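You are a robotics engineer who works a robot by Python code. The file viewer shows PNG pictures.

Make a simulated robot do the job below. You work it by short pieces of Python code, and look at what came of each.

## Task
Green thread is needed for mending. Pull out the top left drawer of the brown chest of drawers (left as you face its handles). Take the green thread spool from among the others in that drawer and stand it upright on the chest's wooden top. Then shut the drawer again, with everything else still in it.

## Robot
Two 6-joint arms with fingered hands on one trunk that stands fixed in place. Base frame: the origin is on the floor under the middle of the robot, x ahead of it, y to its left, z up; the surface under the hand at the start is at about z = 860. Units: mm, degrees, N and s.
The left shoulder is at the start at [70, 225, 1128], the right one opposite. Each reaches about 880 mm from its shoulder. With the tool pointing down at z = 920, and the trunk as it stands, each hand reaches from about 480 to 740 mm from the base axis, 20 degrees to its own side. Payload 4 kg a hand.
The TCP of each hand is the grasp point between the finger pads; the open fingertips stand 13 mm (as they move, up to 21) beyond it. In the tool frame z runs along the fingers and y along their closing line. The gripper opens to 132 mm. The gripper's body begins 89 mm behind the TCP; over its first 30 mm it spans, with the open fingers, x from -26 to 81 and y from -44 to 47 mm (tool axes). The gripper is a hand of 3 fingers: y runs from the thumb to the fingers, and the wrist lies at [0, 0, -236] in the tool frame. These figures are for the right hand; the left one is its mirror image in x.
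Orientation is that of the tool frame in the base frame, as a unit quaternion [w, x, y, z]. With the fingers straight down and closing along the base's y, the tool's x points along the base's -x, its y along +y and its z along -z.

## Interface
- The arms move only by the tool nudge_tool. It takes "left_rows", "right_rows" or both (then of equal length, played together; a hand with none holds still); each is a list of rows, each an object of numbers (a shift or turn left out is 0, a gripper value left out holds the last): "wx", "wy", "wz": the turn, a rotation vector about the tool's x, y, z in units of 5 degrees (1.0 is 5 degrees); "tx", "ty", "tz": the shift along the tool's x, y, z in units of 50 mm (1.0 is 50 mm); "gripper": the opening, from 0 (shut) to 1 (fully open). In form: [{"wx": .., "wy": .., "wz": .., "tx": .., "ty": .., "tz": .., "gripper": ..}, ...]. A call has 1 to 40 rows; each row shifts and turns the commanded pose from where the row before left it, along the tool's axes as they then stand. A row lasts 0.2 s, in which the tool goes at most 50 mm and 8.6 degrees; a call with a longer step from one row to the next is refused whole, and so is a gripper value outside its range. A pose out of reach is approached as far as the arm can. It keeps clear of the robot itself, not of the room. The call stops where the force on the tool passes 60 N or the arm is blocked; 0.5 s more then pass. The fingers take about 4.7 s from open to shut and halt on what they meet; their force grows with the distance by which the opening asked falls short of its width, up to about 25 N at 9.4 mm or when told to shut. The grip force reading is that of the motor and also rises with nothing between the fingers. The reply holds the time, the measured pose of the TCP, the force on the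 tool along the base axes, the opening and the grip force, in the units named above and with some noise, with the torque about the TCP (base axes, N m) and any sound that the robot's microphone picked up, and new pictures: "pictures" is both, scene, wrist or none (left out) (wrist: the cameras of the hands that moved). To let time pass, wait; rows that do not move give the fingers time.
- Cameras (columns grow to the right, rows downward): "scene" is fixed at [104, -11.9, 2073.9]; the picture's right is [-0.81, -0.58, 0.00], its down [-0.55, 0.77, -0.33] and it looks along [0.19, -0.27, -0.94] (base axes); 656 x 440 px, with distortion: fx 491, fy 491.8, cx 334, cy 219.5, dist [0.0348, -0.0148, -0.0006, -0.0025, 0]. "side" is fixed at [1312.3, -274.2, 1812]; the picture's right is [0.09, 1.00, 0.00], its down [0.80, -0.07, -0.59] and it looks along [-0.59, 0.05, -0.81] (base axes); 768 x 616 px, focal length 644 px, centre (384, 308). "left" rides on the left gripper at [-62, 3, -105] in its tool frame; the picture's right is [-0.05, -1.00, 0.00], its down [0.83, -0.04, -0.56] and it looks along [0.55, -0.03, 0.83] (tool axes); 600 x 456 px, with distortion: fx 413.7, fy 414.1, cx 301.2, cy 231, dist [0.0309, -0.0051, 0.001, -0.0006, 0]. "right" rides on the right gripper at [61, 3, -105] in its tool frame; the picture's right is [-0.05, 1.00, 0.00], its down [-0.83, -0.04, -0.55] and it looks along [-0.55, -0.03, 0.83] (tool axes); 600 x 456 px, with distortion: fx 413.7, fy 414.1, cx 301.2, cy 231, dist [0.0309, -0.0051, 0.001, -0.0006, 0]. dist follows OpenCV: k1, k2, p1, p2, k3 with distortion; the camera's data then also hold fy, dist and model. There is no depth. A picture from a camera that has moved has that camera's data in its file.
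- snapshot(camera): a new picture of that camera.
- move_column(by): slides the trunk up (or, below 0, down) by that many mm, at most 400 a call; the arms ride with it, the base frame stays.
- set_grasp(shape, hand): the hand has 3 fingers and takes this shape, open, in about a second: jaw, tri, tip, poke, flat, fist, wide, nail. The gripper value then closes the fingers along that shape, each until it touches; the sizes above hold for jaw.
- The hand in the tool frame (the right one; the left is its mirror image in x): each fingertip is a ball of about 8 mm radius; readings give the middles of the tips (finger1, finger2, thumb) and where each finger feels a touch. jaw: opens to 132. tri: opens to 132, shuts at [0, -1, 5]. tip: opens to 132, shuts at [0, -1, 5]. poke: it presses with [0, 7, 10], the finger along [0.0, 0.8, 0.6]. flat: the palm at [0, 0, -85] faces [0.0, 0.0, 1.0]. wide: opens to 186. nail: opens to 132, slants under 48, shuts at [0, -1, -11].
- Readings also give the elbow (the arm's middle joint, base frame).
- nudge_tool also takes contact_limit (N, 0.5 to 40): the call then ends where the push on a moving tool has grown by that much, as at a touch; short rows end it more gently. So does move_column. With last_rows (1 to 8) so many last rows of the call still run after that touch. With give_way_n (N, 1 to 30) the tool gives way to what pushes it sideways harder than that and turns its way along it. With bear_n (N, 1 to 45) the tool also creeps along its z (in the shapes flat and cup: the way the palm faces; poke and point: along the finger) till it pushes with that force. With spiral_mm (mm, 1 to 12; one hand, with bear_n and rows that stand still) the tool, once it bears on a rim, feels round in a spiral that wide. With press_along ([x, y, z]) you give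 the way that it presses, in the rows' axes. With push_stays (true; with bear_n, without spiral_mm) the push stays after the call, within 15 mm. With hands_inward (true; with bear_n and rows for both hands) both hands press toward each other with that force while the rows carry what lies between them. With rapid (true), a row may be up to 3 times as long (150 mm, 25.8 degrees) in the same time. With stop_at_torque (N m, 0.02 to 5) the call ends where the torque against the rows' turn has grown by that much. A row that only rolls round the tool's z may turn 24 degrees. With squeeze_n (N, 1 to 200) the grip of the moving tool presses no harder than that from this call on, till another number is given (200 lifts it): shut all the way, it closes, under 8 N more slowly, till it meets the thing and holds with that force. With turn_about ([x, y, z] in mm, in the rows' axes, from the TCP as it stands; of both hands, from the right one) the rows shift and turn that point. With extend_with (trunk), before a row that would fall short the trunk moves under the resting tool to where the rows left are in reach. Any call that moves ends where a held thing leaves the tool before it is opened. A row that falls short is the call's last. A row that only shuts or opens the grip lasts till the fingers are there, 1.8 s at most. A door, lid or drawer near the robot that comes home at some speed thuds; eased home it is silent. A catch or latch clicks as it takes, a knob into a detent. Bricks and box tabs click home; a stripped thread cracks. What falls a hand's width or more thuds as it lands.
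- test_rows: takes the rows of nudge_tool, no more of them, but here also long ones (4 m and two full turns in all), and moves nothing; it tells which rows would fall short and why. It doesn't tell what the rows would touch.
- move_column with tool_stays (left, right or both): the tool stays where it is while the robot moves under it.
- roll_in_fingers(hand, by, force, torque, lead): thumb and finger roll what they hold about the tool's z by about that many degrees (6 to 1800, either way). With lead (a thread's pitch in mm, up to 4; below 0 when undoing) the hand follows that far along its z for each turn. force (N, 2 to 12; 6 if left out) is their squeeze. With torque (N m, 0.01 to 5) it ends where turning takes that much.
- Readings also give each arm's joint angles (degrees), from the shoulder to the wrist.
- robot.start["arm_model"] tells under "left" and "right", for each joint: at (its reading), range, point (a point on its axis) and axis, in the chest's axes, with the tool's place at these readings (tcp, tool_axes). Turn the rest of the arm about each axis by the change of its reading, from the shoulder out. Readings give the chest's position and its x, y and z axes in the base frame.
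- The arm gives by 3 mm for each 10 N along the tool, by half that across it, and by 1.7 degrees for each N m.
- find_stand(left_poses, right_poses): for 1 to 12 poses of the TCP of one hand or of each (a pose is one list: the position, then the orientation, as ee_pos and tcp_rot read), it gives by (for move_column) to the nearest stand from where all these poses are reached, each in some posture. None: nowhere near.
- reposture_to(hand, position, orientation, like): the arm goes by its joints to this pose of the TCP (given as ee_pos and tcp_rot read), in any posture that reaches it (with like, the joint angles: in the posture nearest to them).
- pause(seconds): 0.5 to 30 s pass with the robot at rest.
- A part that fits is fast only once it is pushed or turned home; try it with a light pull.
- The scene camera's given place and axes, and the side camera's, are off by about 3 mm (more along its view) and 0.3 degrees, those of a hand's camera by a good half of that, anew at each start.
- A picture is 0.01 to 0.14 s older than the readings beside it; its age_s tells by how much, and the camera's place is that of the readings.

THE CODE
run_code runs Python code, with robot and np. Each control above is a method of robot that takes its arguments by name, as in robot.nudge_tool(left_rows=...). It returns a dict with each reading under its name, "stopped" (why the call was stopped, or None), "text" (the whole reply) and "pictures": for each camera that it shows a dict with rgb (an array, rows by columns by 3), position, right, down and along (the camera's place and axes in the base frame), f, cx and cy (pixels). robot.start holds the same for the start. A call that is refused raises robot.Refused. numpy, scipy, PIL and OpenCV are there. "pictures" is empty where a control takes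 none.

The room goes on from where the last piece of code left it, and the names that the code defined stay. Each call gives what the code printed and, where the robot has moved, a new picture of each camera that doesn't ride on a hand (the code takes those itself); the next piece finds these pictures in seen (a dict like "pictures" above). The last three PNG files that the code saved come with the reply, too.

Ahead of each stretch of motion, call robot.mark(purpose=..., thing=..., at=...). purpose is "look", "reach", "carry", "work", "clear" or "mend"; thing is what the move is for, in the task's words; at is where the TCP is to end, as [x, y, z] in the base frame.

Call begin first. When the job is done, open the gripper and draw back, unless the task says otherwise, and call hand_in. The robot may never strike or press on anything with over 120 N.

Request:
begin()

```text
The code runs in /workdir/runs/start0.
time_s: 0.0
left_ee_pos: [548.4, 223.8, 1055.5]
left_tcp_rot: [-0.002, 0.0, 1.0, 0.0]
left_ft_force: [-0.8, 0.1, 0.2]
left_wrist_torque: [0.03, 0.0, 0.01]
left_opening: 131.8
left_grasp_force: 0.1
left_shape: jaw
left_fingertips: [[-11.4, 74.4, 5.3], [12.6, 73.7, 5.3], [0.1, -74.8, 4.2]]
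left_joint angles: [156.9, 0.0, 0.0, 92.6, 0.0, -63.5, 90.0]
left_elbow: [222.7, 226.1, 1412.7]
right_ee_pos: [472.2, -442.6, 1120.4]
right_tcp_rot: [-0.017, -0.004, 1.0, -0.002]
right_ft_force: [-0.5, -0.1, -0.1]
right_wrist_torque: [-0.02, 0.02, 0.0]
right_opening: 131.9
right_grasp_force: 0.1
right_shape: jaw
right_fingertips: [[12.3, 74.4, 4.4], [-12.0, 74.3, 4.6], [0.3, -75.3, 4.0]]
right_joint angles: [171.9, 36.7, 0.0, 88.2, 143.2, 84.2, 88.5]
right_elbow: [134.6, -417.0, 1379.2]
trunk travel left (down, up): [-661.0, 179.0]
chest position: [22.1, -0.4, 1127.0]
chest axes: [[0.9998, -0.0004, -0.0191], [0.0004, 1.0, 0.0], [0.0191, 0.0, 0.9998]]
at 0 s; pictures: scene, side
```

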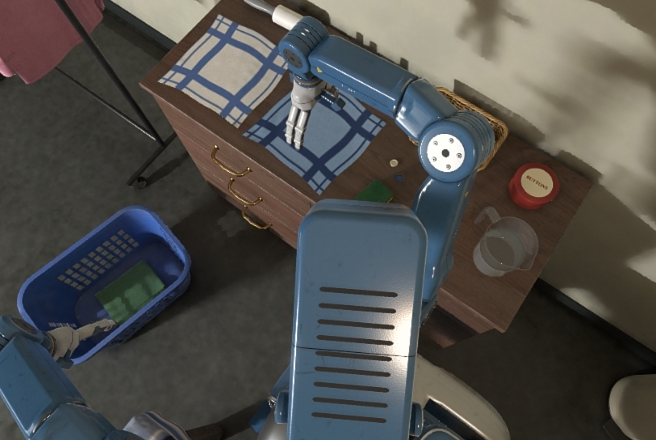

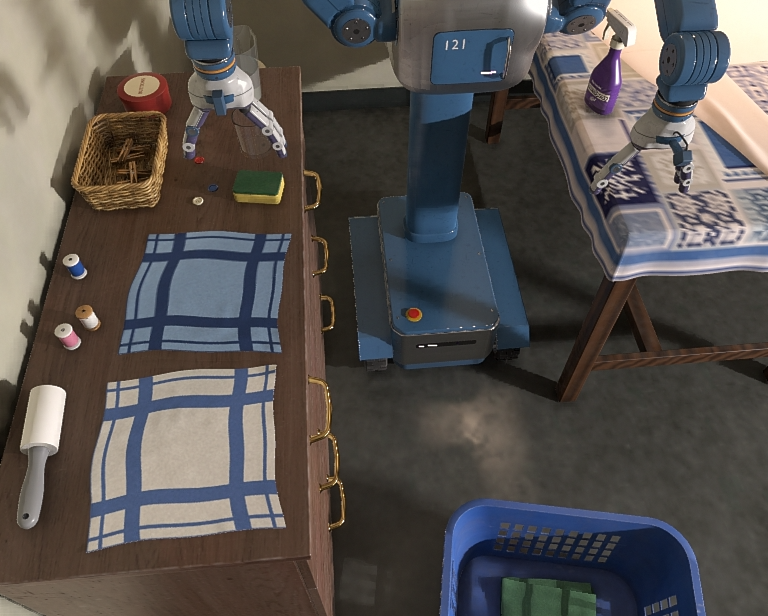

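```python
import cv2, json
from PIL import Image
S=robot.start
print(S.keys())
for k,p in S['pictures'].items():
    print(k,{a:(b if a!='rgb' else b.shape) for a,b in p.items()})
print(S['arm_model'])
def crop(p,box,sc,name):
    im=Image.fromarray(p['rgb']).crop(box)
    im=im.resize((im.width*sc,im.height*sc),Image.LANCZOS); im.save(name)
crop(S['pictures']['side'],(240,340,400,600),5,'a.png')
crop(S['pictures']['scene'],(130,60,330,260),5,'b.png')
```

```text
dict_keys(['stopped', 'text', 'time_s', 'left_ee_pos', 'left_tcp_rot', 'left_ft_force', 'left_wrist_torque', 'left_opening', 'left_grasp_force', 'left_shape', 'left_fingertips', 'left_joint angles', 'left_elbow', 'right_ee_pos', 'right_tcp_rot', 'right_ft_force', 'right_wrist_torque', 'right_opening', 'right_grasp_force', 'right_shape', 'right_fingertips', 'right_joint angles', 'right_elbow', 'trunk travel left (down, up)', 'chest position', 'chest axes', 'pictures', 'arm_model'])
scene {'position': array([ 104. ,  -11.9, 2073.9]), 'right': array([-0.814 , -0.5809,  0.    ]), 'down': array([-0.5488,  0.7691, -0.3275]), 'along': array([ 0.1902, -0.2666, -0.9449]), 'f': 491.0, 'cx': 334.0, 'cy': 219.5, 'fy': 491.8, 'dist': array([ 0.0348, -0.0148, -0.0006, -0.0025,  0.    ]), 'model': 'radial', 'age_s': 0.079, 'rgb': (440, 656, 3)}
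right {'position': array([ 412.8, -439.7, 1228.2]), 'right': array([ 0.047 ,  0.9989, -0.0042]), 'down': array([ 0.8501, -0.0378,  0.5253]), 'along': array([ 0.5246, -0.0283, -0.851 ]), 'f': 413.7, 'cx': 301.2, 'cy': 231.0, 'fy': 414.1, 'dist': array([ 0.0309, -0.0051,  0.001 , -0.0006,  0.    ]), 'model': 'radial', 'age_s': 0.036, 'rgb': (456, 600, 3)}
left {'position': array([ 608.8,  228.1, 1160.9]), 'right': array([ 0.0508, -0.9987,  0.001 ]), 'down': array([-0.829 , -0.0416,  0.5577]), 'along': array([-0.5569, -0.0292, -0.83  ]), 'f': 413.7, 'cx': 301.2, 'cy': 231.0, 'fy': 414.1, 'dist': array([ 0.0309, -0.0051,  0.001 , -0.0006,  0.    ]), 'model': 'radial', 'age_s': 0.022, 'rgb': (456, 600, 3)}
side {'position': array([1312.3, -274.2, 1812. ]), 'right': array([0.0922, 0.9957, 0.    ]), 'down': array([ 0.804 , -0.0744, -0.5899]), 'along': array([-0.5874,  0.0544, -0.8075]), 'f': 644.2, 'cx': 384.0, 'cy': 308.0, 'age_s': 0.096, 'rgb': (616, 768, 3)}
{'left': {'at': [156.93, 0.02, 0.0, 92.56, -0.04, -63.47, 90.0], 'range': [[-66.0, 170.0], [-23.0, 147.0], [0.0, 0.0], [2.0, 144.0], [-164.0, 164.0], [-115.0, 115.0], [-172.0, 172.0]], 'point': [[48.5, 155.0, 1.4], [48.5, 225.0, 1.4], [84.7, 225.1, 91.1], [197.0, 225.2, 289.3], [301.9, 225.2, 274.4], [498.2, 225.2, 184.7], [500.2, 225.2, 129.8]], 'axis': [[0.0, -1.0, 0.0], [-0.9274, 0.0, 0.3742], [0.0, 0.0, 0.0], [-0.0002, 1.0, -0.0004], [-0.9097, 0.0, 0.4152], [-0.0002, -1.0, -0.0003], [-0.0349, -0.0003, 0.9994]], 'slides': [False, False, False, False, False, False, False], 'tcp': [506.5, 225.2, -51.5], 'tool_axes': [[-0.9994, 0.0002, -0.0349], [0.0002, 1.0, 0.0003], [0.0349, 0.0003, -0.9994]]}, 'right': {'at': [171.92, 36.72, 0.0, 88.22, 143.19, 84.18, 88.55], 'range': [[-66.0, 170.0], [-23.0, 147.0], [0.0, 0.0], [2.0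, 144.0], [-164.0, 164.0], [-115.0, 115.0], [-172.0, 172.0]], 'point': [[48.5, -155.0, 1.4], [48.5, -225.0, 1.4], [57.9, -282.8, 78.4], [109.7, -417.8, 254.4], [212.8, -437.6, 268.5], [427.6, -441.6, 247.6], [427.9, -441.8, 192.6]], 'axis': [[0.0, -1.0, 0.0], [0.9926, 0.0, -0.1217], [0.0, 0.0, 0.0], [0.0728, 0.8016, 0.5934], [0.9951, -0.0186, -0.0969], [0.0183, 0.9998, -0.0037], [0.0044, -0.0038, -1.0]], 'slides': [False, False, False, False, False, False, False], 'tcp': [428.7, -442.5, 11.2], 'tool_axes': [[-1.0, -0.007, -0.0044], [-0.007, 1.0, -0.0038], [0.0044, -0.0038, -1.0]]}}
at 0 s; pictures: a.png, b.png
```

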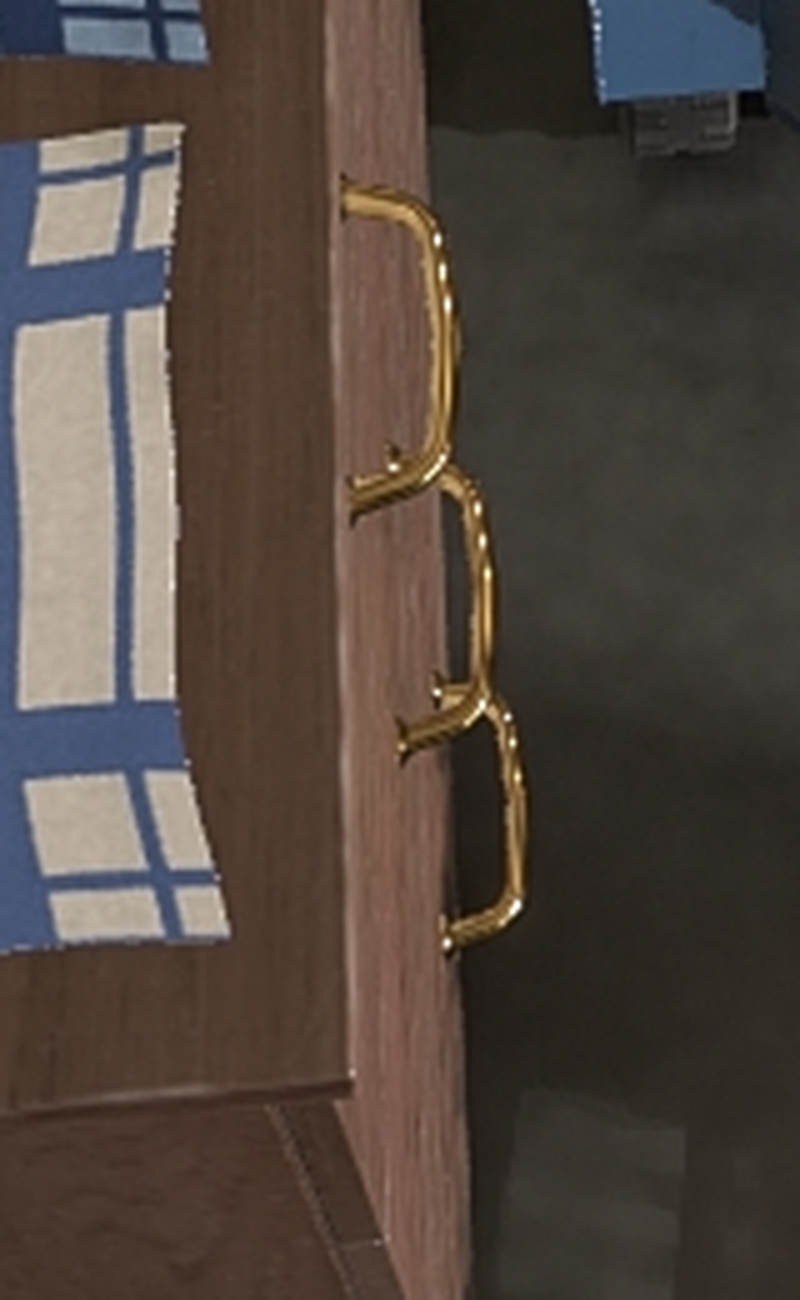

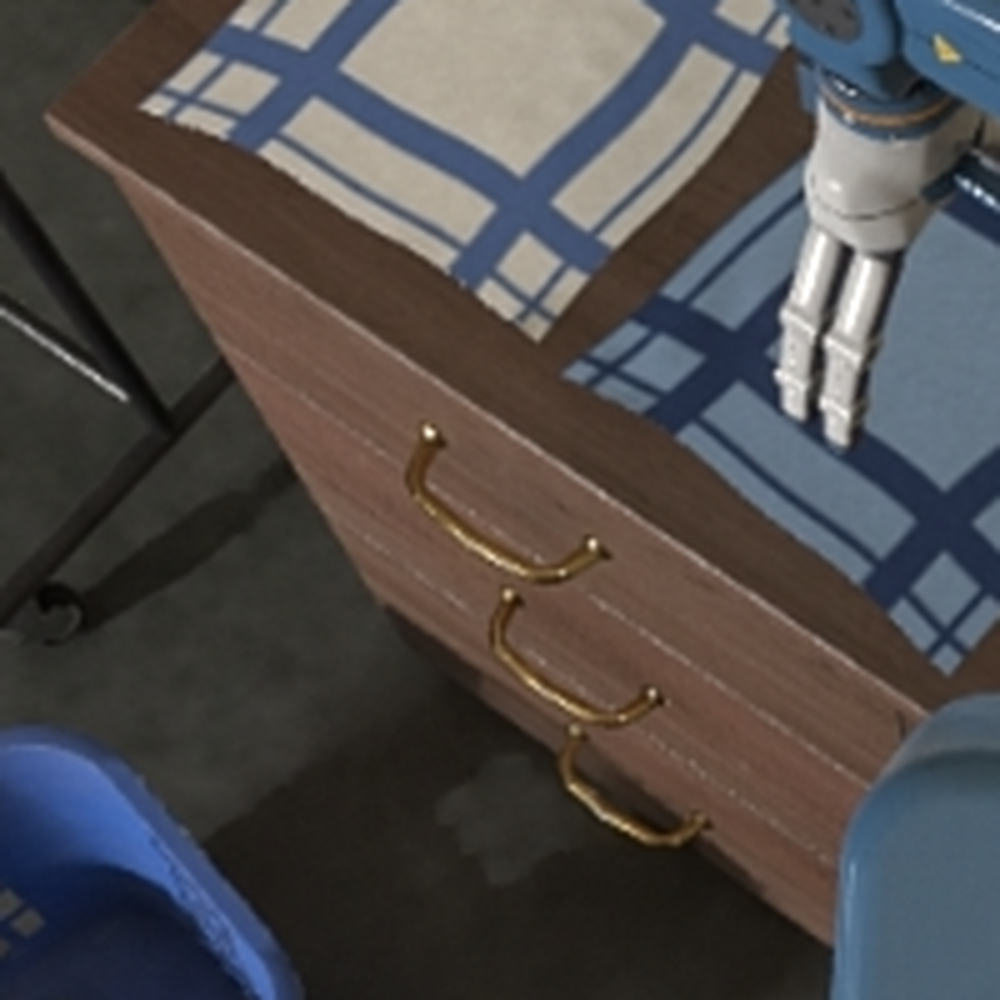

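```python
from scipy.spatial.transform import Rotation as Rot, Slerp
np.set_printoptions(precision=2,suppress=True)
def KD(p):
    K=np.array([[p['f'],0,p['cx']],[0,p.get('fy',p['f']),p['cy']],[0,0,1.]])
    return K,np.array(p.get('dist',np.zeros(5)),float)
def Rc(p): return np.array([p['right'],p['down'],p['along']]).T
def ray(p,uv):
    K,D=KD(p)
    x=cv2.undistortPoints(np.array([[uv]],float),K,D)[0,0]
    d=Rc(p)@np.array([x[0],x[1],1]); return np.array(p['position'],float),d/np.linalg.norm(d)
def proj(p,X):
    K,D=KD(p); X=np.atleast_2d(X).astype(float)
    c=(X-p['position'])@Rc(p)
    return cv2.projectPoints(c,np.zeros(3),np.zeros(3),K,D)[0][:,0]
def tri(*obs):
    A=np.zeros((3,3));b=np.zeros(3);rs=[]
    for p,uv in obs:
        o,d=ray(p,uv);M=np.eye(3)-np.outer(d,d);A+=M;b+=M@o;rs.append((o,M))
    X=np.linalg.solve(A,b); return X,[round(float(np.linalg.norm(M@(X-o))),1) for o,M in rs]
def onp(p,uv,val,ax=2):
    o,d=ray(p,uv); return o+d*(val-o[ax])/d[ax]
sc,sd=S['pictures']['scene'],S['pictures']['side']
A=lambda u,v:(240+u/5-.5,340+v/5-.5)
B=lambda u,v:(130+u/5-.5,60+v/5-.5)
for n,a,b in [('foot+x',(352,501),(430,435)),('foot-x',(345,197),(595,548)),('mid',(446,345),(478,545)),('corner',(352,1078),(47,118)),('2foot+x',(402,742),(510,597)),('3foot+x',(447,940),(577,733)),('clothcorner',(230,938),(140,107)),('clothc2',(184,124),(541,342)),('bluec',(210,66),(563,377))]:
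    print(n,*tri((sd,A(*a)),(sc,B(*b))))
for uv in [(301,67),(310,555),(106,77),(0,582)]: print(uv,onp(sd,uv,860))
for uv in [(139,84),(503,332),(598,178)]: print(uv,onp(sc,uv,860))
Image.fromarray(S['pictures']['right']['rgb']).save('a.png');Image.fromarray(S['pictures']['left']['rgb']).save('b.png')
crop(sd,(0,0,768,616),2,'c.png')
```

```text
foot+x [ 804.84 -367.51  728.97] [5.5, 5.5]
foot-x [ 677.14 -367.24  727.58] [5.5, 5.5]
mid [ 739.62 -330.93  718.17] [4.9, 4.9]
corner [1043.94 -361.21  858.41] [5.3, 5.3]
2foot+x [ 804.16 -368.24  487.25] [5.0, 5.0]
3foot+x [ 803.39 -368.05  218.66] [5.3, 5.3]
clothcorner [1002.3  -395.66  863.49] [5.7, 5.7]
clothc2 [ 722.   -411.08  862.77] [5.9, 5.9]
bluec [ 698.84 -401.9   861.93] [5.5, 5.5]
(301, 67) [-147.89 -348.91  860.  ]
(310, 555) [1045.47 -355.71  860.  ]
(106, 77) [-150.1  -831.07  860.  ]
(0, 582) [1042.11 -787.59  860.  ]
(139, 84) [1040.   -364.05  860.  ]
(503, 332) [-151.38 -357.99  860.  ]
(598, 178) [-159.79 -860.96  860.  ]
at 0 s; pictures: a.png, b.png, c.png
```

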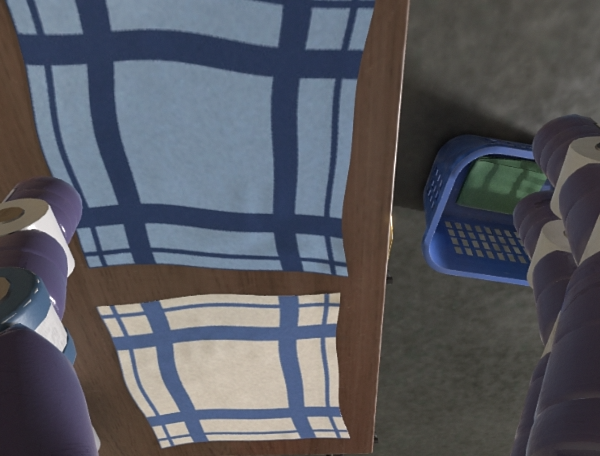

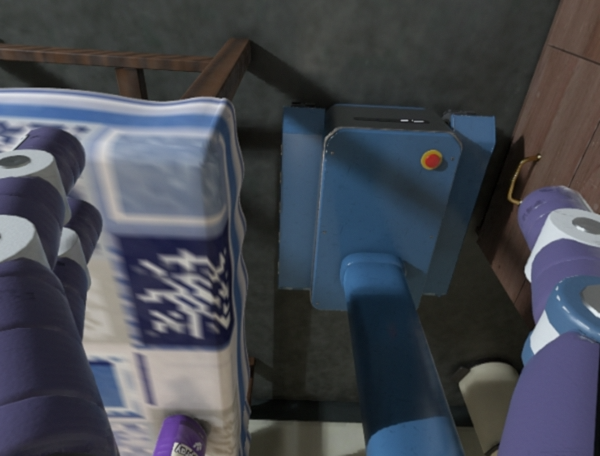

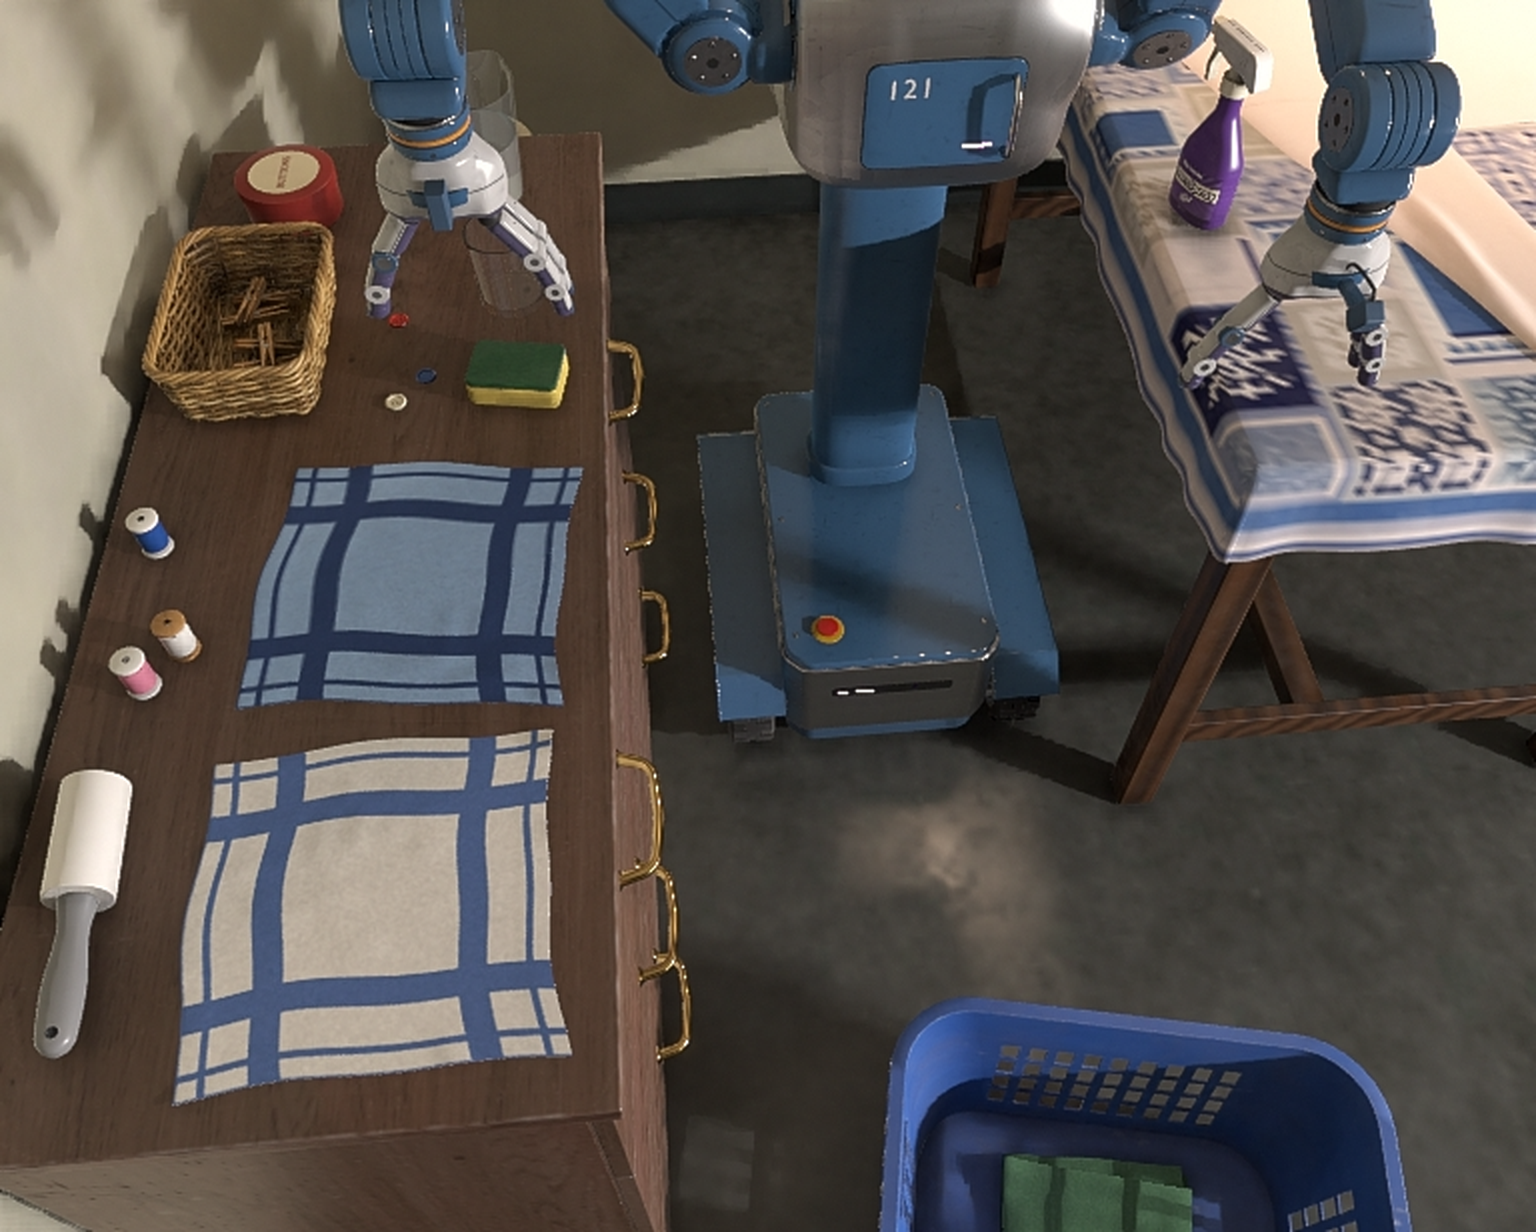

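```python
from scipy.optimize import least_squares
rc=S['pictures']['right']; lc=S['pictures']['left']
def tiles(items,name,r=12,s=10,cols=6):
    T=[]
    for p,uv in items:
        u,v=int(round(uv[0])),int(round(uv[1]))
        im=Image.fromarray(p['rgb']).crop((u-r,v-r,u+r+1,v+r+1)).resize(((2*r+1)*s,)*2,Image.BICUBIC)
        a=np.array(im).copy(); c=(int((uv[0]-u+r+.5)*s),int((uv[1]-v+r+.5)*s))
        cv2.drawMarker(a,c,(255,0,0),cv2.MARKER_CROSS,14,1); T.append(a)
    while len(T)%cols: T.append(np.zeros_like(T[0]))
    Image.fromarray(np.vstack([np.hstack(T[i:i+cols]) for i in range(0,len(T),cols)])).save(name)
F={'w1':dict(side=A(230,938),scene=B(140,107),right=(350,438)),
   'w2':dict(side=A(184,124),scene=B(541,342),right=(340,293)),
   'b1':dict(side=A(210,66),scene=B(563,377),right=(348,276)),
   'w3':dict(side=(86,552),scene=(220,14),right=(161,447)),
   'b2':dict(side=(291,233.5),scene=B(948,675)),
   'btn':dict(side=(197.5,200.5),scene=(393.5,162.5))}
cams={'side':sd,'scene':sc,'right':rc}
tiles([(cams[c],F[k].get(c,(20,20))) for c in cams for k in F],'a.png')
M=S['arm_model']['right']; CH=np.array(S['chest position']); CA=np.array(S['chest axes']).T
def fk(q,dz=0,M=M,full=False):
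    R=np.eye(3);t=np.zeros(3);pts=[]
    for i in range(7):
        p=np.array(M['point'][i]);pts.append(R@p+t)
        if i==2: continue
        a=np.array(M['axis'][i]);a=a/np.linalg.norm(a)
        Ri=Rot.from_rotvec(a*np.radians(q[i]-M['at'][i])).as_matrix()
        t=R@(p-Ri@p)+t;R=R@Ri
    o=CH+[0,0,dz]
    P=CA@(R@np.array(M['tcp'])+t)+o; RR=CA@R@np.array(M['tool_axes']).T
    return (P,RR,np.array(pts)@CA.T+o) if full else (P,RR)
def q2R(q): return Rot.from_quat([q[1],q[2],q[3],q[0]]).as_matrix()
def R2q(R): q=Rot.from_matrix(R).as_quat(); return [q[3],q[0],q[1],q[2]]
print(fk(S['right_joint angles'],full=True),q2R(S['right_tcp_rot']))
crop(sd,(160,50,320,180),7,'b.png');crop(sd,(570,80,730,210),7,'c.png')
```

```text
(array([ 450.75, -443.08, 1130.04]), array([[-1.  , -0.01, -0.02],
       [-0.01,  1.  , -0.  ],
       [ 0.02, -0.  , -1.  ]]), array([[  70.56, -155.42, 1127.47],
       [  70.53, -225.42, 1127.47],
       [  81.4 , -283.2 , 1204.29],
       [ 136.57, -418.15, 1379.3 ],
       [ 239.91, -438.01, 1391.43],
       [ 454.26, -442.14, 1366.41],
       [ 453.49, -442.35, 1311.42]])) [[-1.   -0.01 -0.03]
 [-0.01  1.   -0.  ]
 [ 0.03 -0.   -1.  ]]
at 0 s; pictures: a.png, b.png, c.png
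```

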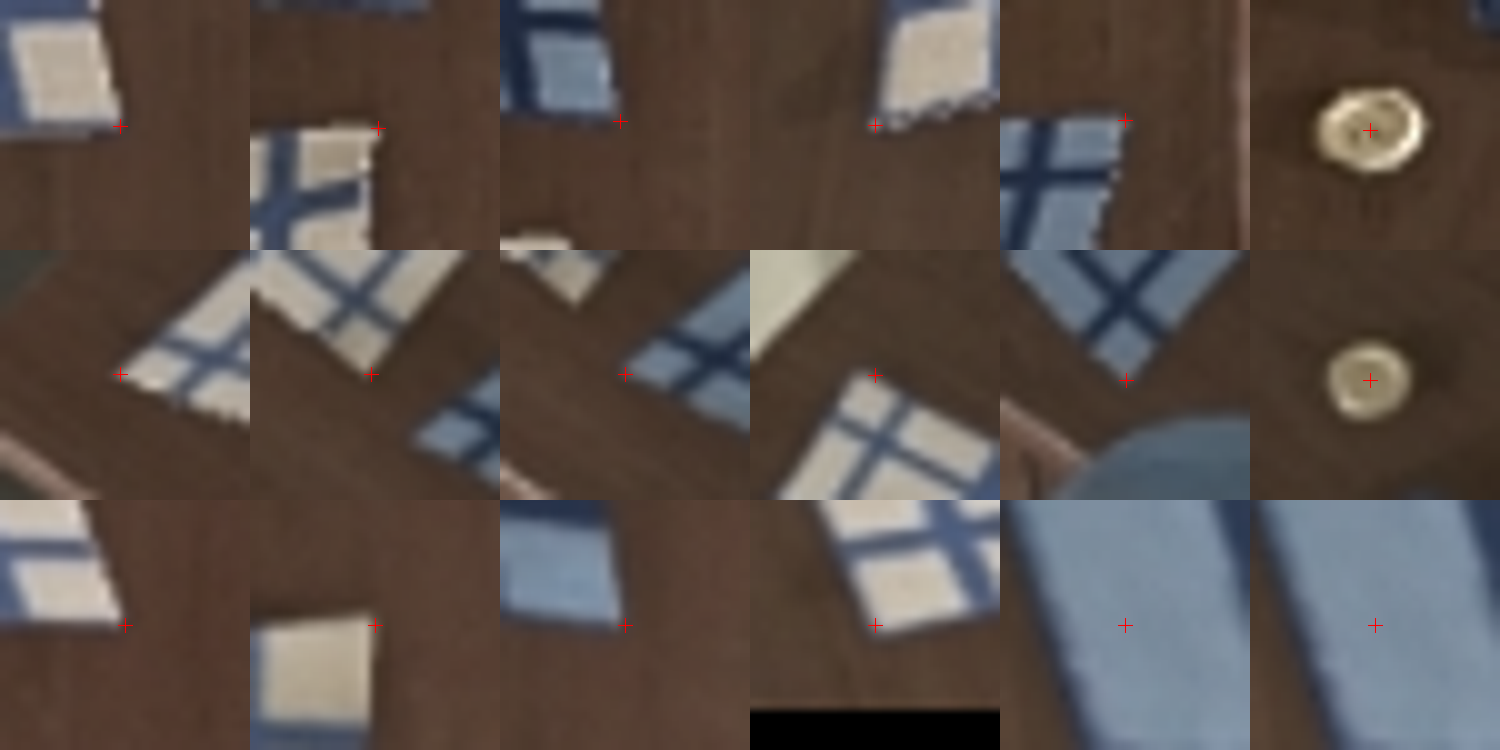

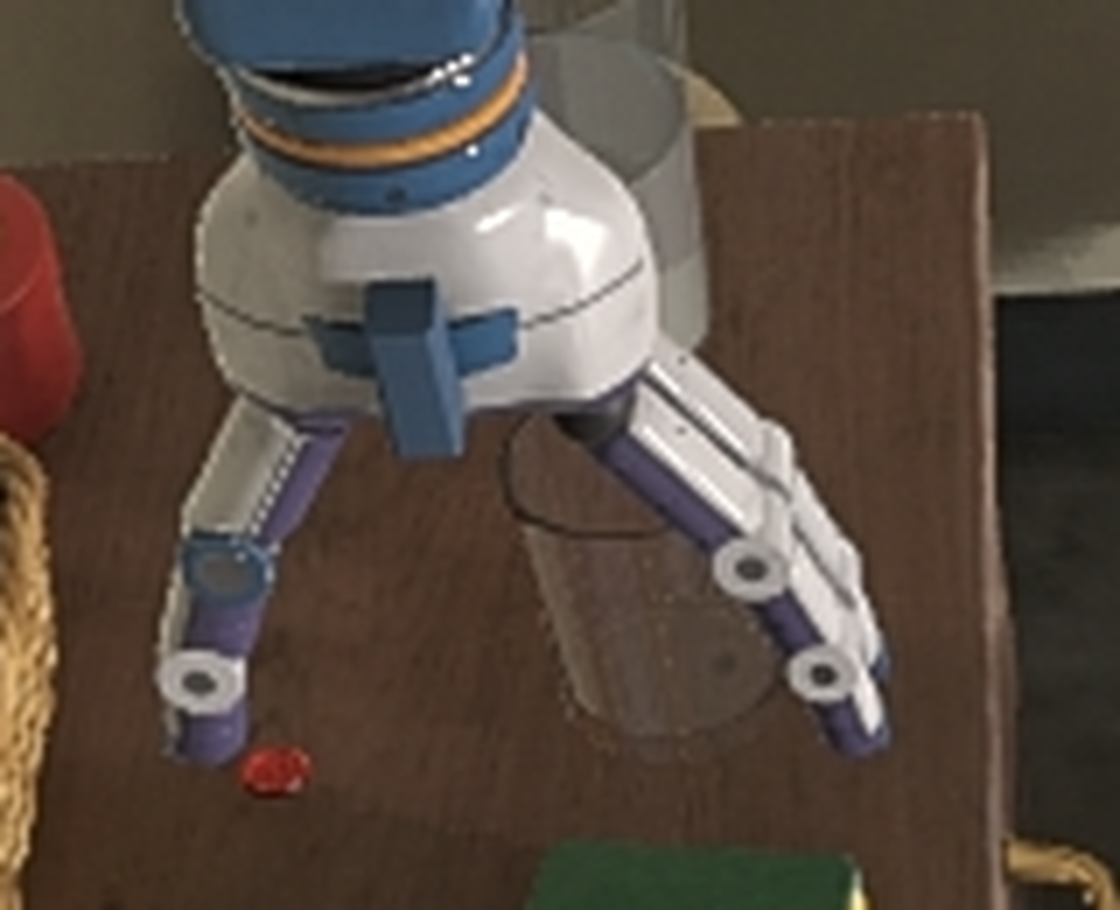

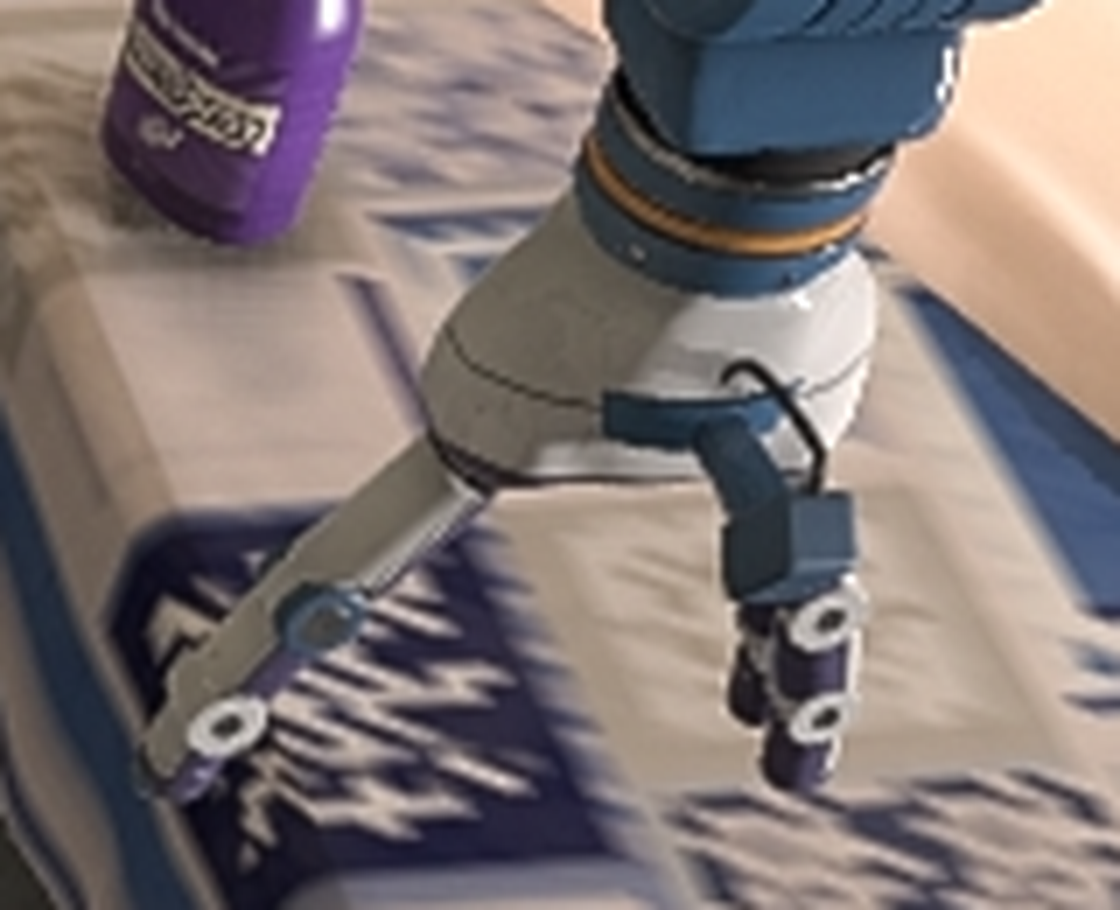

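```python
it=[]
for h in ['right','left']:
    P=np.array(S[h+'_ee_pos']);R=q2R(S[h+'_tcp_rot']);tips=np.array(S[h+'_fingertips'])
    P2,R2=fk(S[h+'_joint angles'],M=S['arm_model'][h]);print(P,P2)
    for PP,RR in [(P,R),(P2,R2)]:
        W=tips@RR.T+PP
        for c in (sd,sc):
            it+=[(c,u) for u in proj(c,W)]
tiles(it,'a.png',r=20,s=6)
```

```text
[ 472.2 -442.6 1120.4] [ 450.75 -443.08 1130.04]
[ 548.4  223.8 1055.5] [ 527.21  224.41 1065.38]
at 0 s; pictures: a.png
```

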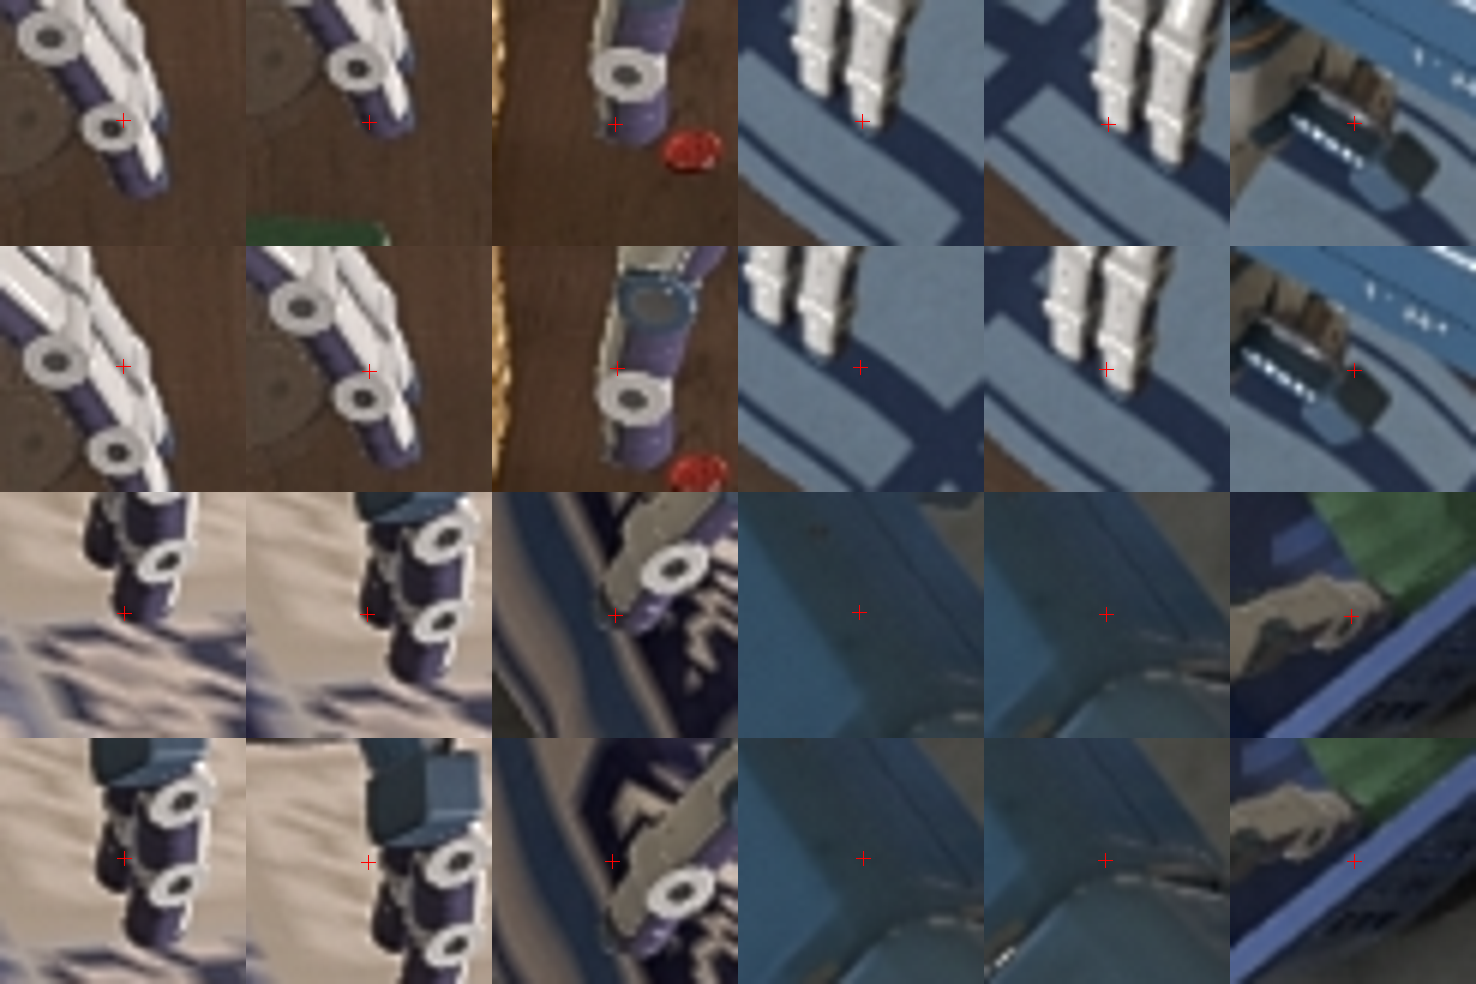

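```python
F['w1']['right']=(349.7,438);F['w2']['right']=(339.8,291.7);F['b1']['right']=(347.8,276);F['w3']['right']=(161,448);F['w3']['scene']=(218.5,13.3)
F['f1']=dict(side=A(352,501),scene=B(430,435));F['f2']=dict(side=A(345,197),scene=B(595,548))
F['f3']=dict(side=A(402,742),scene=B(510,597));F['f4']=dict(side=A(447,940),scene=B(577,733));F['corner']=dict(side=A(352,1078),scene=B(47,118))
known=[]
for h,i,c,d in [('right',1,'side',(3.3,-.9)),('right',2,'side',(3.2,0)),('left',0,'side',(2.6,-1.5)),('right',0,'scene',(1.1,-.5)),('right',1,'scene',(1.2,-.5))]:
    W=np.array(S[h+'_fingertips'][i])@q2R(S[h+'_tcp_rot']).T+S[h+'_ee_pos']
    known.append((W,c,proj(cams[c],W)[0]+d))
def corr(p,x):
    q=dict(p);R=Rot.from_rotvec(np.radians(x[3:6])).as_matrix()@Rc(p)
    q['position']=np.array(p['position'])+x[:3];q['right'],q['down'],q['along']=R.T;return q
names=list(F);X0=np.array([tri(*[(cams[c],uv) for c,uv in F[k].items()])[0] for k in names])
def res(x):
    cc={c:corr(cams[c],x[6*i:6*i+6]) for i,c in enumerate(cams)}
    r=list(x[:18]/np.array([3,3,3,.3,.3,.3]*2+[1.7,1.7,1.7,.17,.17,.17]))
    for k,X in zip(names,x[18:].reshape(-1,3)):
        for c,uv in F[k].items(): r+=list((proj(cc[c],X)[0]-uv)/.5)
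    for W,c,uv in known: r+=list((proj(cc[c],W)[0]-uv)/.8)
    return np.array(r)
so=least_squares(res,np.r_[np.zeros(18),X0.ravel()],x_scale='jac',diff_step=None)
CX={c:so.x[6*i:6*i+6] for i,c in enumerate(cams)};print(CX,so.cost)
for k,X in zip(names,so.x[18:].reshape(-1,3)):print(k,X)
SD=lambda p:corr(p,CX['side']);SC=lambda p:corr(p,CX['scene'])
sd2,sc2=SD(sd),SC(sc)
print('mid',tri((sd2,A(446,345)),(sc2,B(478,545))))
print('iron table corner',tri((sd2,(625,240)),(lc,(215,135))), tri((sd2,(611,279)),(lc,(232,100))))
def Rg(th,ph): # th: lean of tool z toward -y, ph: toward +x
    R0=np.diag([-1.,1,-1])
    return Rot.from_euler('x',-th,degrees=True).as_matrix()@R0@Rot.from_euler('y',-ph,degrees=True).as_matrix()
print(Rg(50,30))
for th in (40,50,60):
  for ph in (15,25,35):
    R=Rg(th,ph)
    r=robot.find_stand(right_poses=[[735,y,720]+R2q(R) for y in (-333,-200,-80)])
    print(th,ph,r['text'])
```

```text
{'side': array([ 0.93, -2.75,  1.7 , -0.18, -0.07,  0.01]), 'scene': array([ 1.36,  0.95, -0.49,  0.07,  0.05,  0.16]), 'right': array([ 0.19, -0.29, -0.11, -0.03, -0.02,  0.06])} 4.0079203125589675
w1 [1004.34 -396.5   860.78]
w2 [ 723.47 -411.83  860.41]
b1 [ 700.81 -402.87  860.61]
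w3 [1013.95 -681.22  862.7 ]
b2 [ 422.09 -384.05  862.07]
btn [ 312.66 -576.59  864.15]
f1 [ 806.47 -368.78  725.87]
f2 [ 678.56 -368.59  724.7 ]
f3 [ 805.83 -370.33  482.75]
f4 [ 805.18 -370.61  212.13]
corner [1045.99 -362.15  855.32]
mid (array([ 740.95, -332.27,  714.86]), [0.3, 0.3])
iron table corner (array([479.73, 290.83, 834.27]), [1.7, 1.7]) (array([471.08, 299.19, 699.06]), [2.7, 2.7])
[[-0.87  0.    0.5 ]
 [-0.38  0.64 -0.66]
 [-0.32 -0.77 -0.56]]
40 15 by: None
40 25 by: None
40 35 by: None
50 15 by: None
50 25 by: None
50 35 by: None
60 15 by: None
60 25 by: None
60 35 by: None
at 0 s; pictures: scene, side
```

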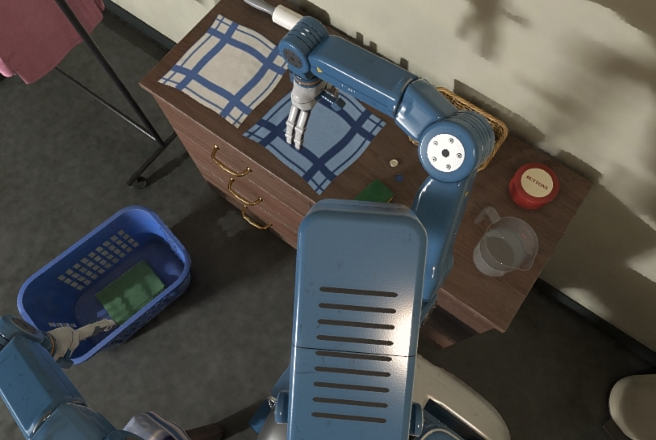

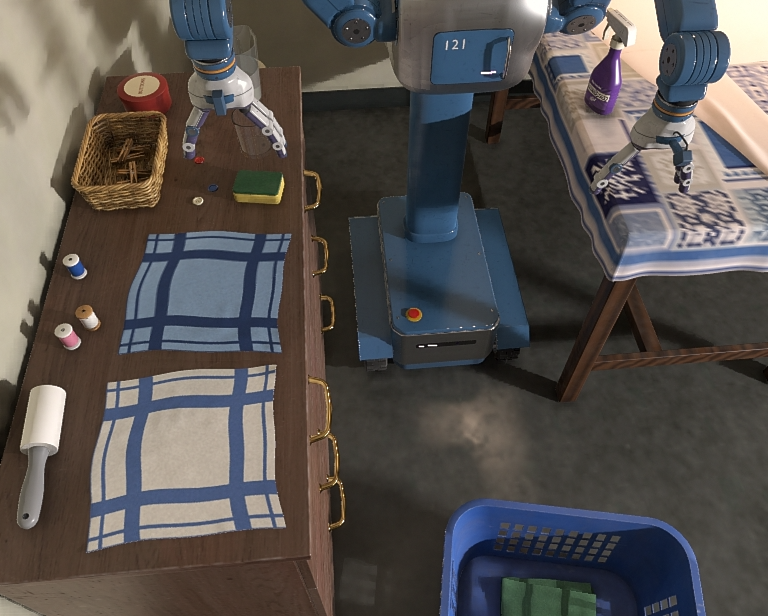

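```python
Rfix=Rot.from_rotvec([0,0.0191,0]).as_matrix()
def FK(q,dz=0):
    P,R,pts=fk(q,dz,full=True); return Rfix@P,Rfix@R,pts@Rfix.T
print(FK(S['right_joint angles'])[0])
rng=np.array(M['range']);idx=[0,1,3,4,5,6]
def IK(P,R,q0,dz=0):
    q0=np.array(q0,float)
    def f(x):
        q=np.zeros(7);q[idx]=x;p,r,_=FK(q,dz)
        return np.r_[p-P,300*Rot.from_matrix(r@R.T).as_rotvec()]
    s=least_squares(f,np.clip(q0[idx],rng[idx,0]+.1,rng[idx,1]-.1),bounds=(rng[idx,0],rng[idx,1]),max_nfev=40)
    q=np.zeros(7);q[idx]=s.x;return q,np.linalg.norm(s.fun)
q0=[90,0,0,50,130,50,90]
for dz in (0,-100):
 for th in (30,40,50):
  for ph in (25,35,45):
    R=Rg(th,ph);q=q0;out=[]
    for y in range(-333,0,20):
        q,e=IK(np.array([730,y,716]),R,q,dz)
        if e>2: break
        out.append((y,q))
    print(dz,th,ph,(out[0][1].round(),out[-1][0],out[-1][1].round()) if out else None)
```

```text
[ 472.25 -443.08 1121.23]
0 30 25 (array([ 98.,   0.,   0.,  61., 106.,  28., 148.]), -113, array([ 89., -22.,   0.,  39., 127.,  47., 142.]))
0 30 35 None
0 30 45 None
0 40 25 (array([ 95.,  -3.,   0.,  56., 100.,  38., 151.]), -113, array([ 70., -23.,   0.,   6., 120.,  65., 129.]))
0 40 35 None
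0 40 45 None
0 50 25 (array([ 89.,  -6.,   0.,  50.,  96.,  48., 151.]), -173, array([ 75., -20.,   0.,  20., 110.,  65., 136.]))
0 50 35 (array([ 92.,  -5.,   0.,  62.,  74.,  44., 172.]), -153, array([ 84., -22.,   0.,  42.,  97.,  56., 156.]))
0 50 45 None
-100 30 25 (array([114.,   0.,   0.,  72., 113.,  30., 140.]), -133, array([109., -23.,   0.,  58., 135.,  43., 138.]))
-100 30 35 None
-100 30 45 None
-100 40 25 (array([110.,  -4.,   0.,  69., 105.,  38., 146.]), -153, array([105., -23.,   0.,  54., 126.,  51., 140.]))
-100 40 35 (array([113.,  -2.,   0.,  79.,  77.,  34., 172.]), -173, array([110., -23.,   0.,  70., 105.,  40., 162.]))
-100 40 45 None
-100 50 25 (array([106.,  -7.,   0.,  66.,  99.,  47., 149.]), -173, array([100., -23.,   0.,  49., 117.,  60., 141.]))
-100 50 35 (array([109.,  -6.,   0.,  77.,  77.,  43., 170.]), -193, array([106., -22.,   0.,  67.,  99.,  49., 160.]))
-100 50 45 None
at 0 s; pictures: none, as the robot has not moved
```

```python
from math import comb
last=S
def cur(): return np.array(last['right_ee_pos']),q2R(last['right_tcp_rot'])
def mkrows(poses,start=None,grip=None):
    P,R=start if start is not None else cur(); rows=[]
    for i,(p,r) in enumerate(poses):
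        t=R.T@(p-P)/50; w=np.degrees(Rot.from_matrix(R.T@r).as_rotvec())/5
        row=dict(tx=float(t[0]),ty=float(t[1]),tz=float(t[2]),wx=float(w[0]),wy=float(w[1]),wz=float(w[2]))
        g=grip[i] if isinstance(grip,(list,np.ndarray)) else grip
        if g is not None: row['gripper']=float(g)
        rows.append(row);P,R=p,r
    return rows
def ease(n,a=.25):
    t=(np.arange(n)+.5)/n; v=np.minimum(1,np.minimum(t,1-t)/a); s=np.cumsum(v); return s/s[-1]
def bez(ctrl,R0,R1,n,r0=0,r1=1,a=.25):
    c=np.array(ctrl,float);k=len(c)-1;t=np.linspace(0,1,400)[:,None]
    C=sum(comb(k,i)*t**i*(1-t)**(k-i)*c[i] for i in range(k+1))
    L=np.r_[0,np.cumsum(np.linalg.norm(np.diff(C,axis=0),axis=1))];L/=L[-1]
    sl=Slerp([0,1],Rot.from_matrix([R0,R1]))
    return [(np.array([np.interp(s,L,C[:,j]) for j in range(3)]),sl(np.clip((s-r0)/(r1-r0),0,1)).as_matrix()) for s in ease(n,a)]
def show(r):
    print('stopped:',r['stopped'])
    for k in r:
        if k.startswith('right_') or k in('time_s','chest position') or 'sound' in k: print(k,r[k])
def go(rows,**kw):
    global last
    last=robot.nudge_tool(right_rows=rows,**kw);print('\n'.join(l for l in last['text'].split('\n') if not l.startswith('left_')));return last
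def joints(poses,q=None,dz=0,every=1):
    q=last['right_joint angles'] if q is None else q
    for i,(p,r) in enumerate(poses):
        q,e=IK(p,r,q,dz)
        if i%every==0 or i==len(poses)-1 or e>1: print(i,p.round(),q.round(),round(e,1))
    return q
RH=Rg(35,25);H=np.array([736,-332.5,716]);G=H+6*RH[:,2];PRE=G-70*RH[:,2]
P,R=cur()
path=bez([P,[580,-330,1070],PRE-130*RH[:,2],PRE],R,RH,19,r1=.85)
joints(path)
pull=[(G,RH)]+[(G+[0,d,0],RH) for d in (100,180,200,210,220,230,240,250)]
print(robot.test_rows(right_rows=mkrows(path+pull))['text'])
```

```text
0 [ 475. -440. 1119.] [170.  35.   0.  87. 144.  84.  88.] 5.8
1 [ 481. -433. 1116.] [170.  34.   0.  89. 145.  81.  89.] 3.0
2 [ 493. -421. 1109.] [169.  32.   0.  91. 145.  77.  90.] 0.0
3 [ 508. -405. 1097.] [167.  28.   0.  93. 146.  72.  91.] 0.0
4 [ 527. -385. 1080.] [165.  23.   0.  95. 148.  66.  93.] 0.0
5 [ 545. -365. 1059.] [162.  18.   0.  97. 149.  59.  96.] 0.0
6 [ 563. -347. 1036.] [158.  13.   0.  99. 149.  52.  99.] 0.0
7 [ 579. -331. 1012.] [155.   8.   0. 100. 149.  46. 103.] 0.0
8 [ 595. -316.  986.] [150.   3.   0. 100. 147.  40. 107.] 0.0
9 [ 611. -303.  958.] [146.  -1.   0.  99. 144.  35. 114.] 0.0
10 [ 626. -292.  930.] [141.  -5.   0.  98. 138.  32. 123.] 0.0
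11 [ 641. -284.  901.] [136.  -8.   0.  96. 129.  30. 133.] 0.0
12 [ 656. -279.  870.] [130. -10.   0.  93. 120.  29. 144.] 0.0
13 [ 670. -277.  840.] [123. -11.   0.  89. 110.  31. 154.] 0.0
14 [ 684. -280.  811.] [117. -10.   0.  84. 104.  32. 159.] 0.0
15 [ 695. -286.  789.] [113.  -9.   0.  79. 103.  33. 158.] 0.0
16 [ 703. -292.  775.] [110.  -7.   0.  75. 103.  33. 157.] 0.0
17 [ 707. -297.  766.] [108.  -7.   0.  73. 102.  33. 156.] 0.0
18 [ 709. -299.  764.] [107.  -6.   0.  72. 102.  33. 156.] 0.0
right hand would fall short: row 23, 24, 25, 26, 27, 28 (row 23: the arm is stretched; short by 20.0 mm and 0.0 degrees; no clear posture reaches the last pose from here; it does with the tool turned by [19.0, -12.0, 20.0] degrees about the base axes; with extend_with the robot looks for a place from which the rows are in reach)
right fingertips at the last pose, as now bent (base frame): [[729.0, -30.0, 663.0], [751.0, -25.0, 671.0], [739.0, -149.0, 753.0]]
at 0 s; pictures: scene, side
```

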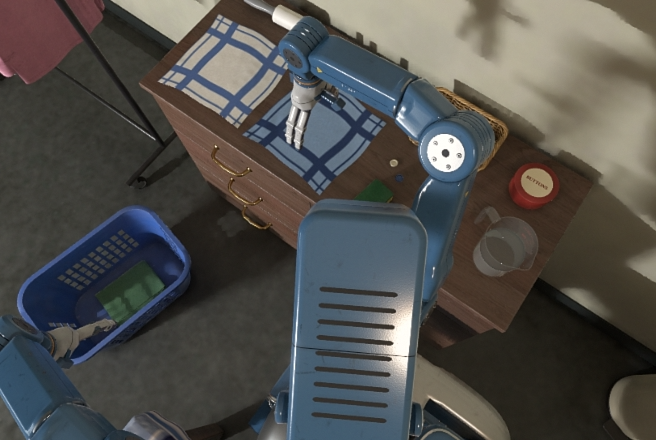

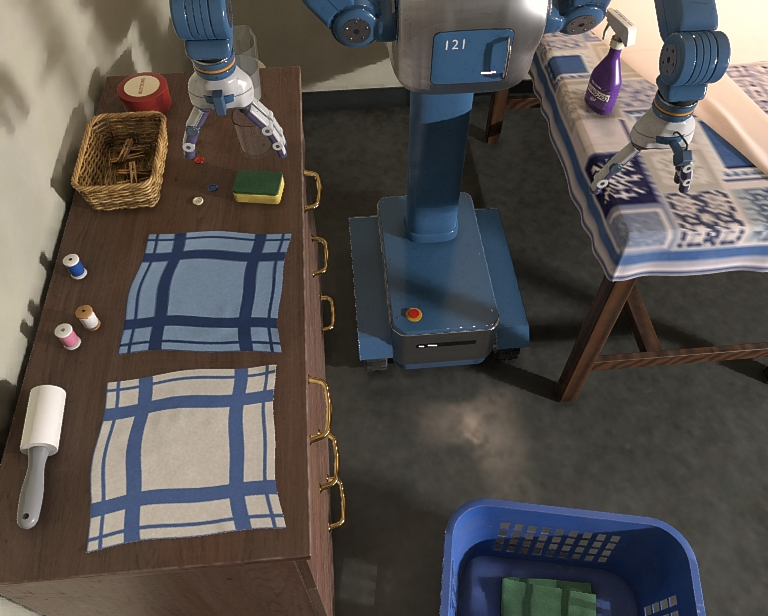

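```python
import re
def maxpull(th,ph,x=736,dz=0):
    Rr=Rg(th,ph);g=np.array([x,-332.5,716-dz])+6*Rr[:,2];pre=g-70*Rr[:,2]
    pa=bez([P,[580,-330,1070],pre-130*Rr[:,2],pre],R,Rr,10,r1=.85)+[(g,Rr)]
    ds=list(range(100,301,10))
    t=robot.test_rows(right_rows=mkrows(pa+[(g+[0,d,0],Rr) for d in ds]))['text']
    m=re.search(r'\(row (\d+): ([^;]*;[^;]*)',t)
    if not m: return t[:80]
    k=int(m.group(1))-len(pa)-1
    return (ds[k]-10 if k>=0 else ('approach',m.group(1))),m.group(2)
for dz in (0,-60):
  for th in (20,28,35):
    for ph in (20,25,30,35):
        print(dz,th,ph,maxpull(th,ph,dz=dz))
```

```text
0 20 20 (200, 'the arm is stretched; short by 8.0 mm and 0.0 degrees')
0 20 25 (250, 'the arm is stretched; short by 9.0 mm and 0.0 degrees')
0 20 30 (290, 'joint 2 at its end (1 is at the shoulder); short by 8.0 mm and 0.0 degrees')
0 20 35 (('approach', '8'), 'joint 6 at its end (1 is at the shoulder); short by 61.0 mm and 5.0 degrees')
0 28 20 (160, 'the arm is stretched; short by 11.0 mm and 0.0 degrees')
0 28 25 (210, 'the arm is stretched; short by 4.0 mm and 0.0 degrees')
0 28 30 (250, 'joint 2 at its end (1 is at the shoulder); short by 9.0 mm and 0.0 degrees')
0 28 35 (('approach', '7'), 'joint 6 at its end (1 is at the shoulder); short by 9.0 mm and 1.0 degrees')
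0 35 20 (120, 'the arm is stretched; short by 10.0 mm and 0.0 degrees')
0 35 25 (170, 'the arm is stretched; short by 6.0 mm and 0.0 degrees')
0 35 30 (220, 'the arm is stretched; short by 11.0 mm and 0.0 degrees')
0 35 35 (('approach', '7'), 'joint 6 at its end (1 is at the shoulder); short by 10.0 mm and 2.0 degrees')
-60 20 20 (250, 'the arm is stretched; short by 8.0 mm and 0.0 degrees')
-60 20 25 (280, 'joint 2 at its end (1 is at the shoulder); short by 4.0 mm and 0.0 degrees')
-60 20 30 (240, "the arm would meet the robot's body; short by 6.0 mm and 0.0 degrees")
-60 20 35 (('approach', '8'), 'joint 6 at its end (1 is at the shoulder); short by 17.0 mm and 2.0 degrees')
-60 28 20 (220, 'the arm is stretched; short by 9.0 mm and 0.0 degrees')
-60 28 25 (260, 'joint 2 at its end (1 is at the shoulder); short by 8.0 mm and 0.0 degrees')
-60 28 30 (250, 'joint 2 at its end (1 is at the shoulder); short by 11.0 mm and 0.0 degrees')
-60 28 35 (('approach', '8'), 'joint 6 at its end (1 is at the shoulder); short by 26.0 mm and 3.0 degrees')
-60 35 20 (180, 'the arm is stretched; short by 6.0 mm and 0.0 degrees')
-60 35 25 (230, 'joint 2 at its end (1 is at the shoulder); short by 8.0 mm and 0.0 degrees')
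-60 35 30 (230, 'joint 2 at its end (1 is at the shoulder); short by 8.0 mm and 0.0 degrees')
-60 35 35 (('approach', '8'), 'joint 6 at its end (1 is at the shoulder); short by 27.0 mm and 3.0 degrees')
at 0 s; pictures: scene, side
```

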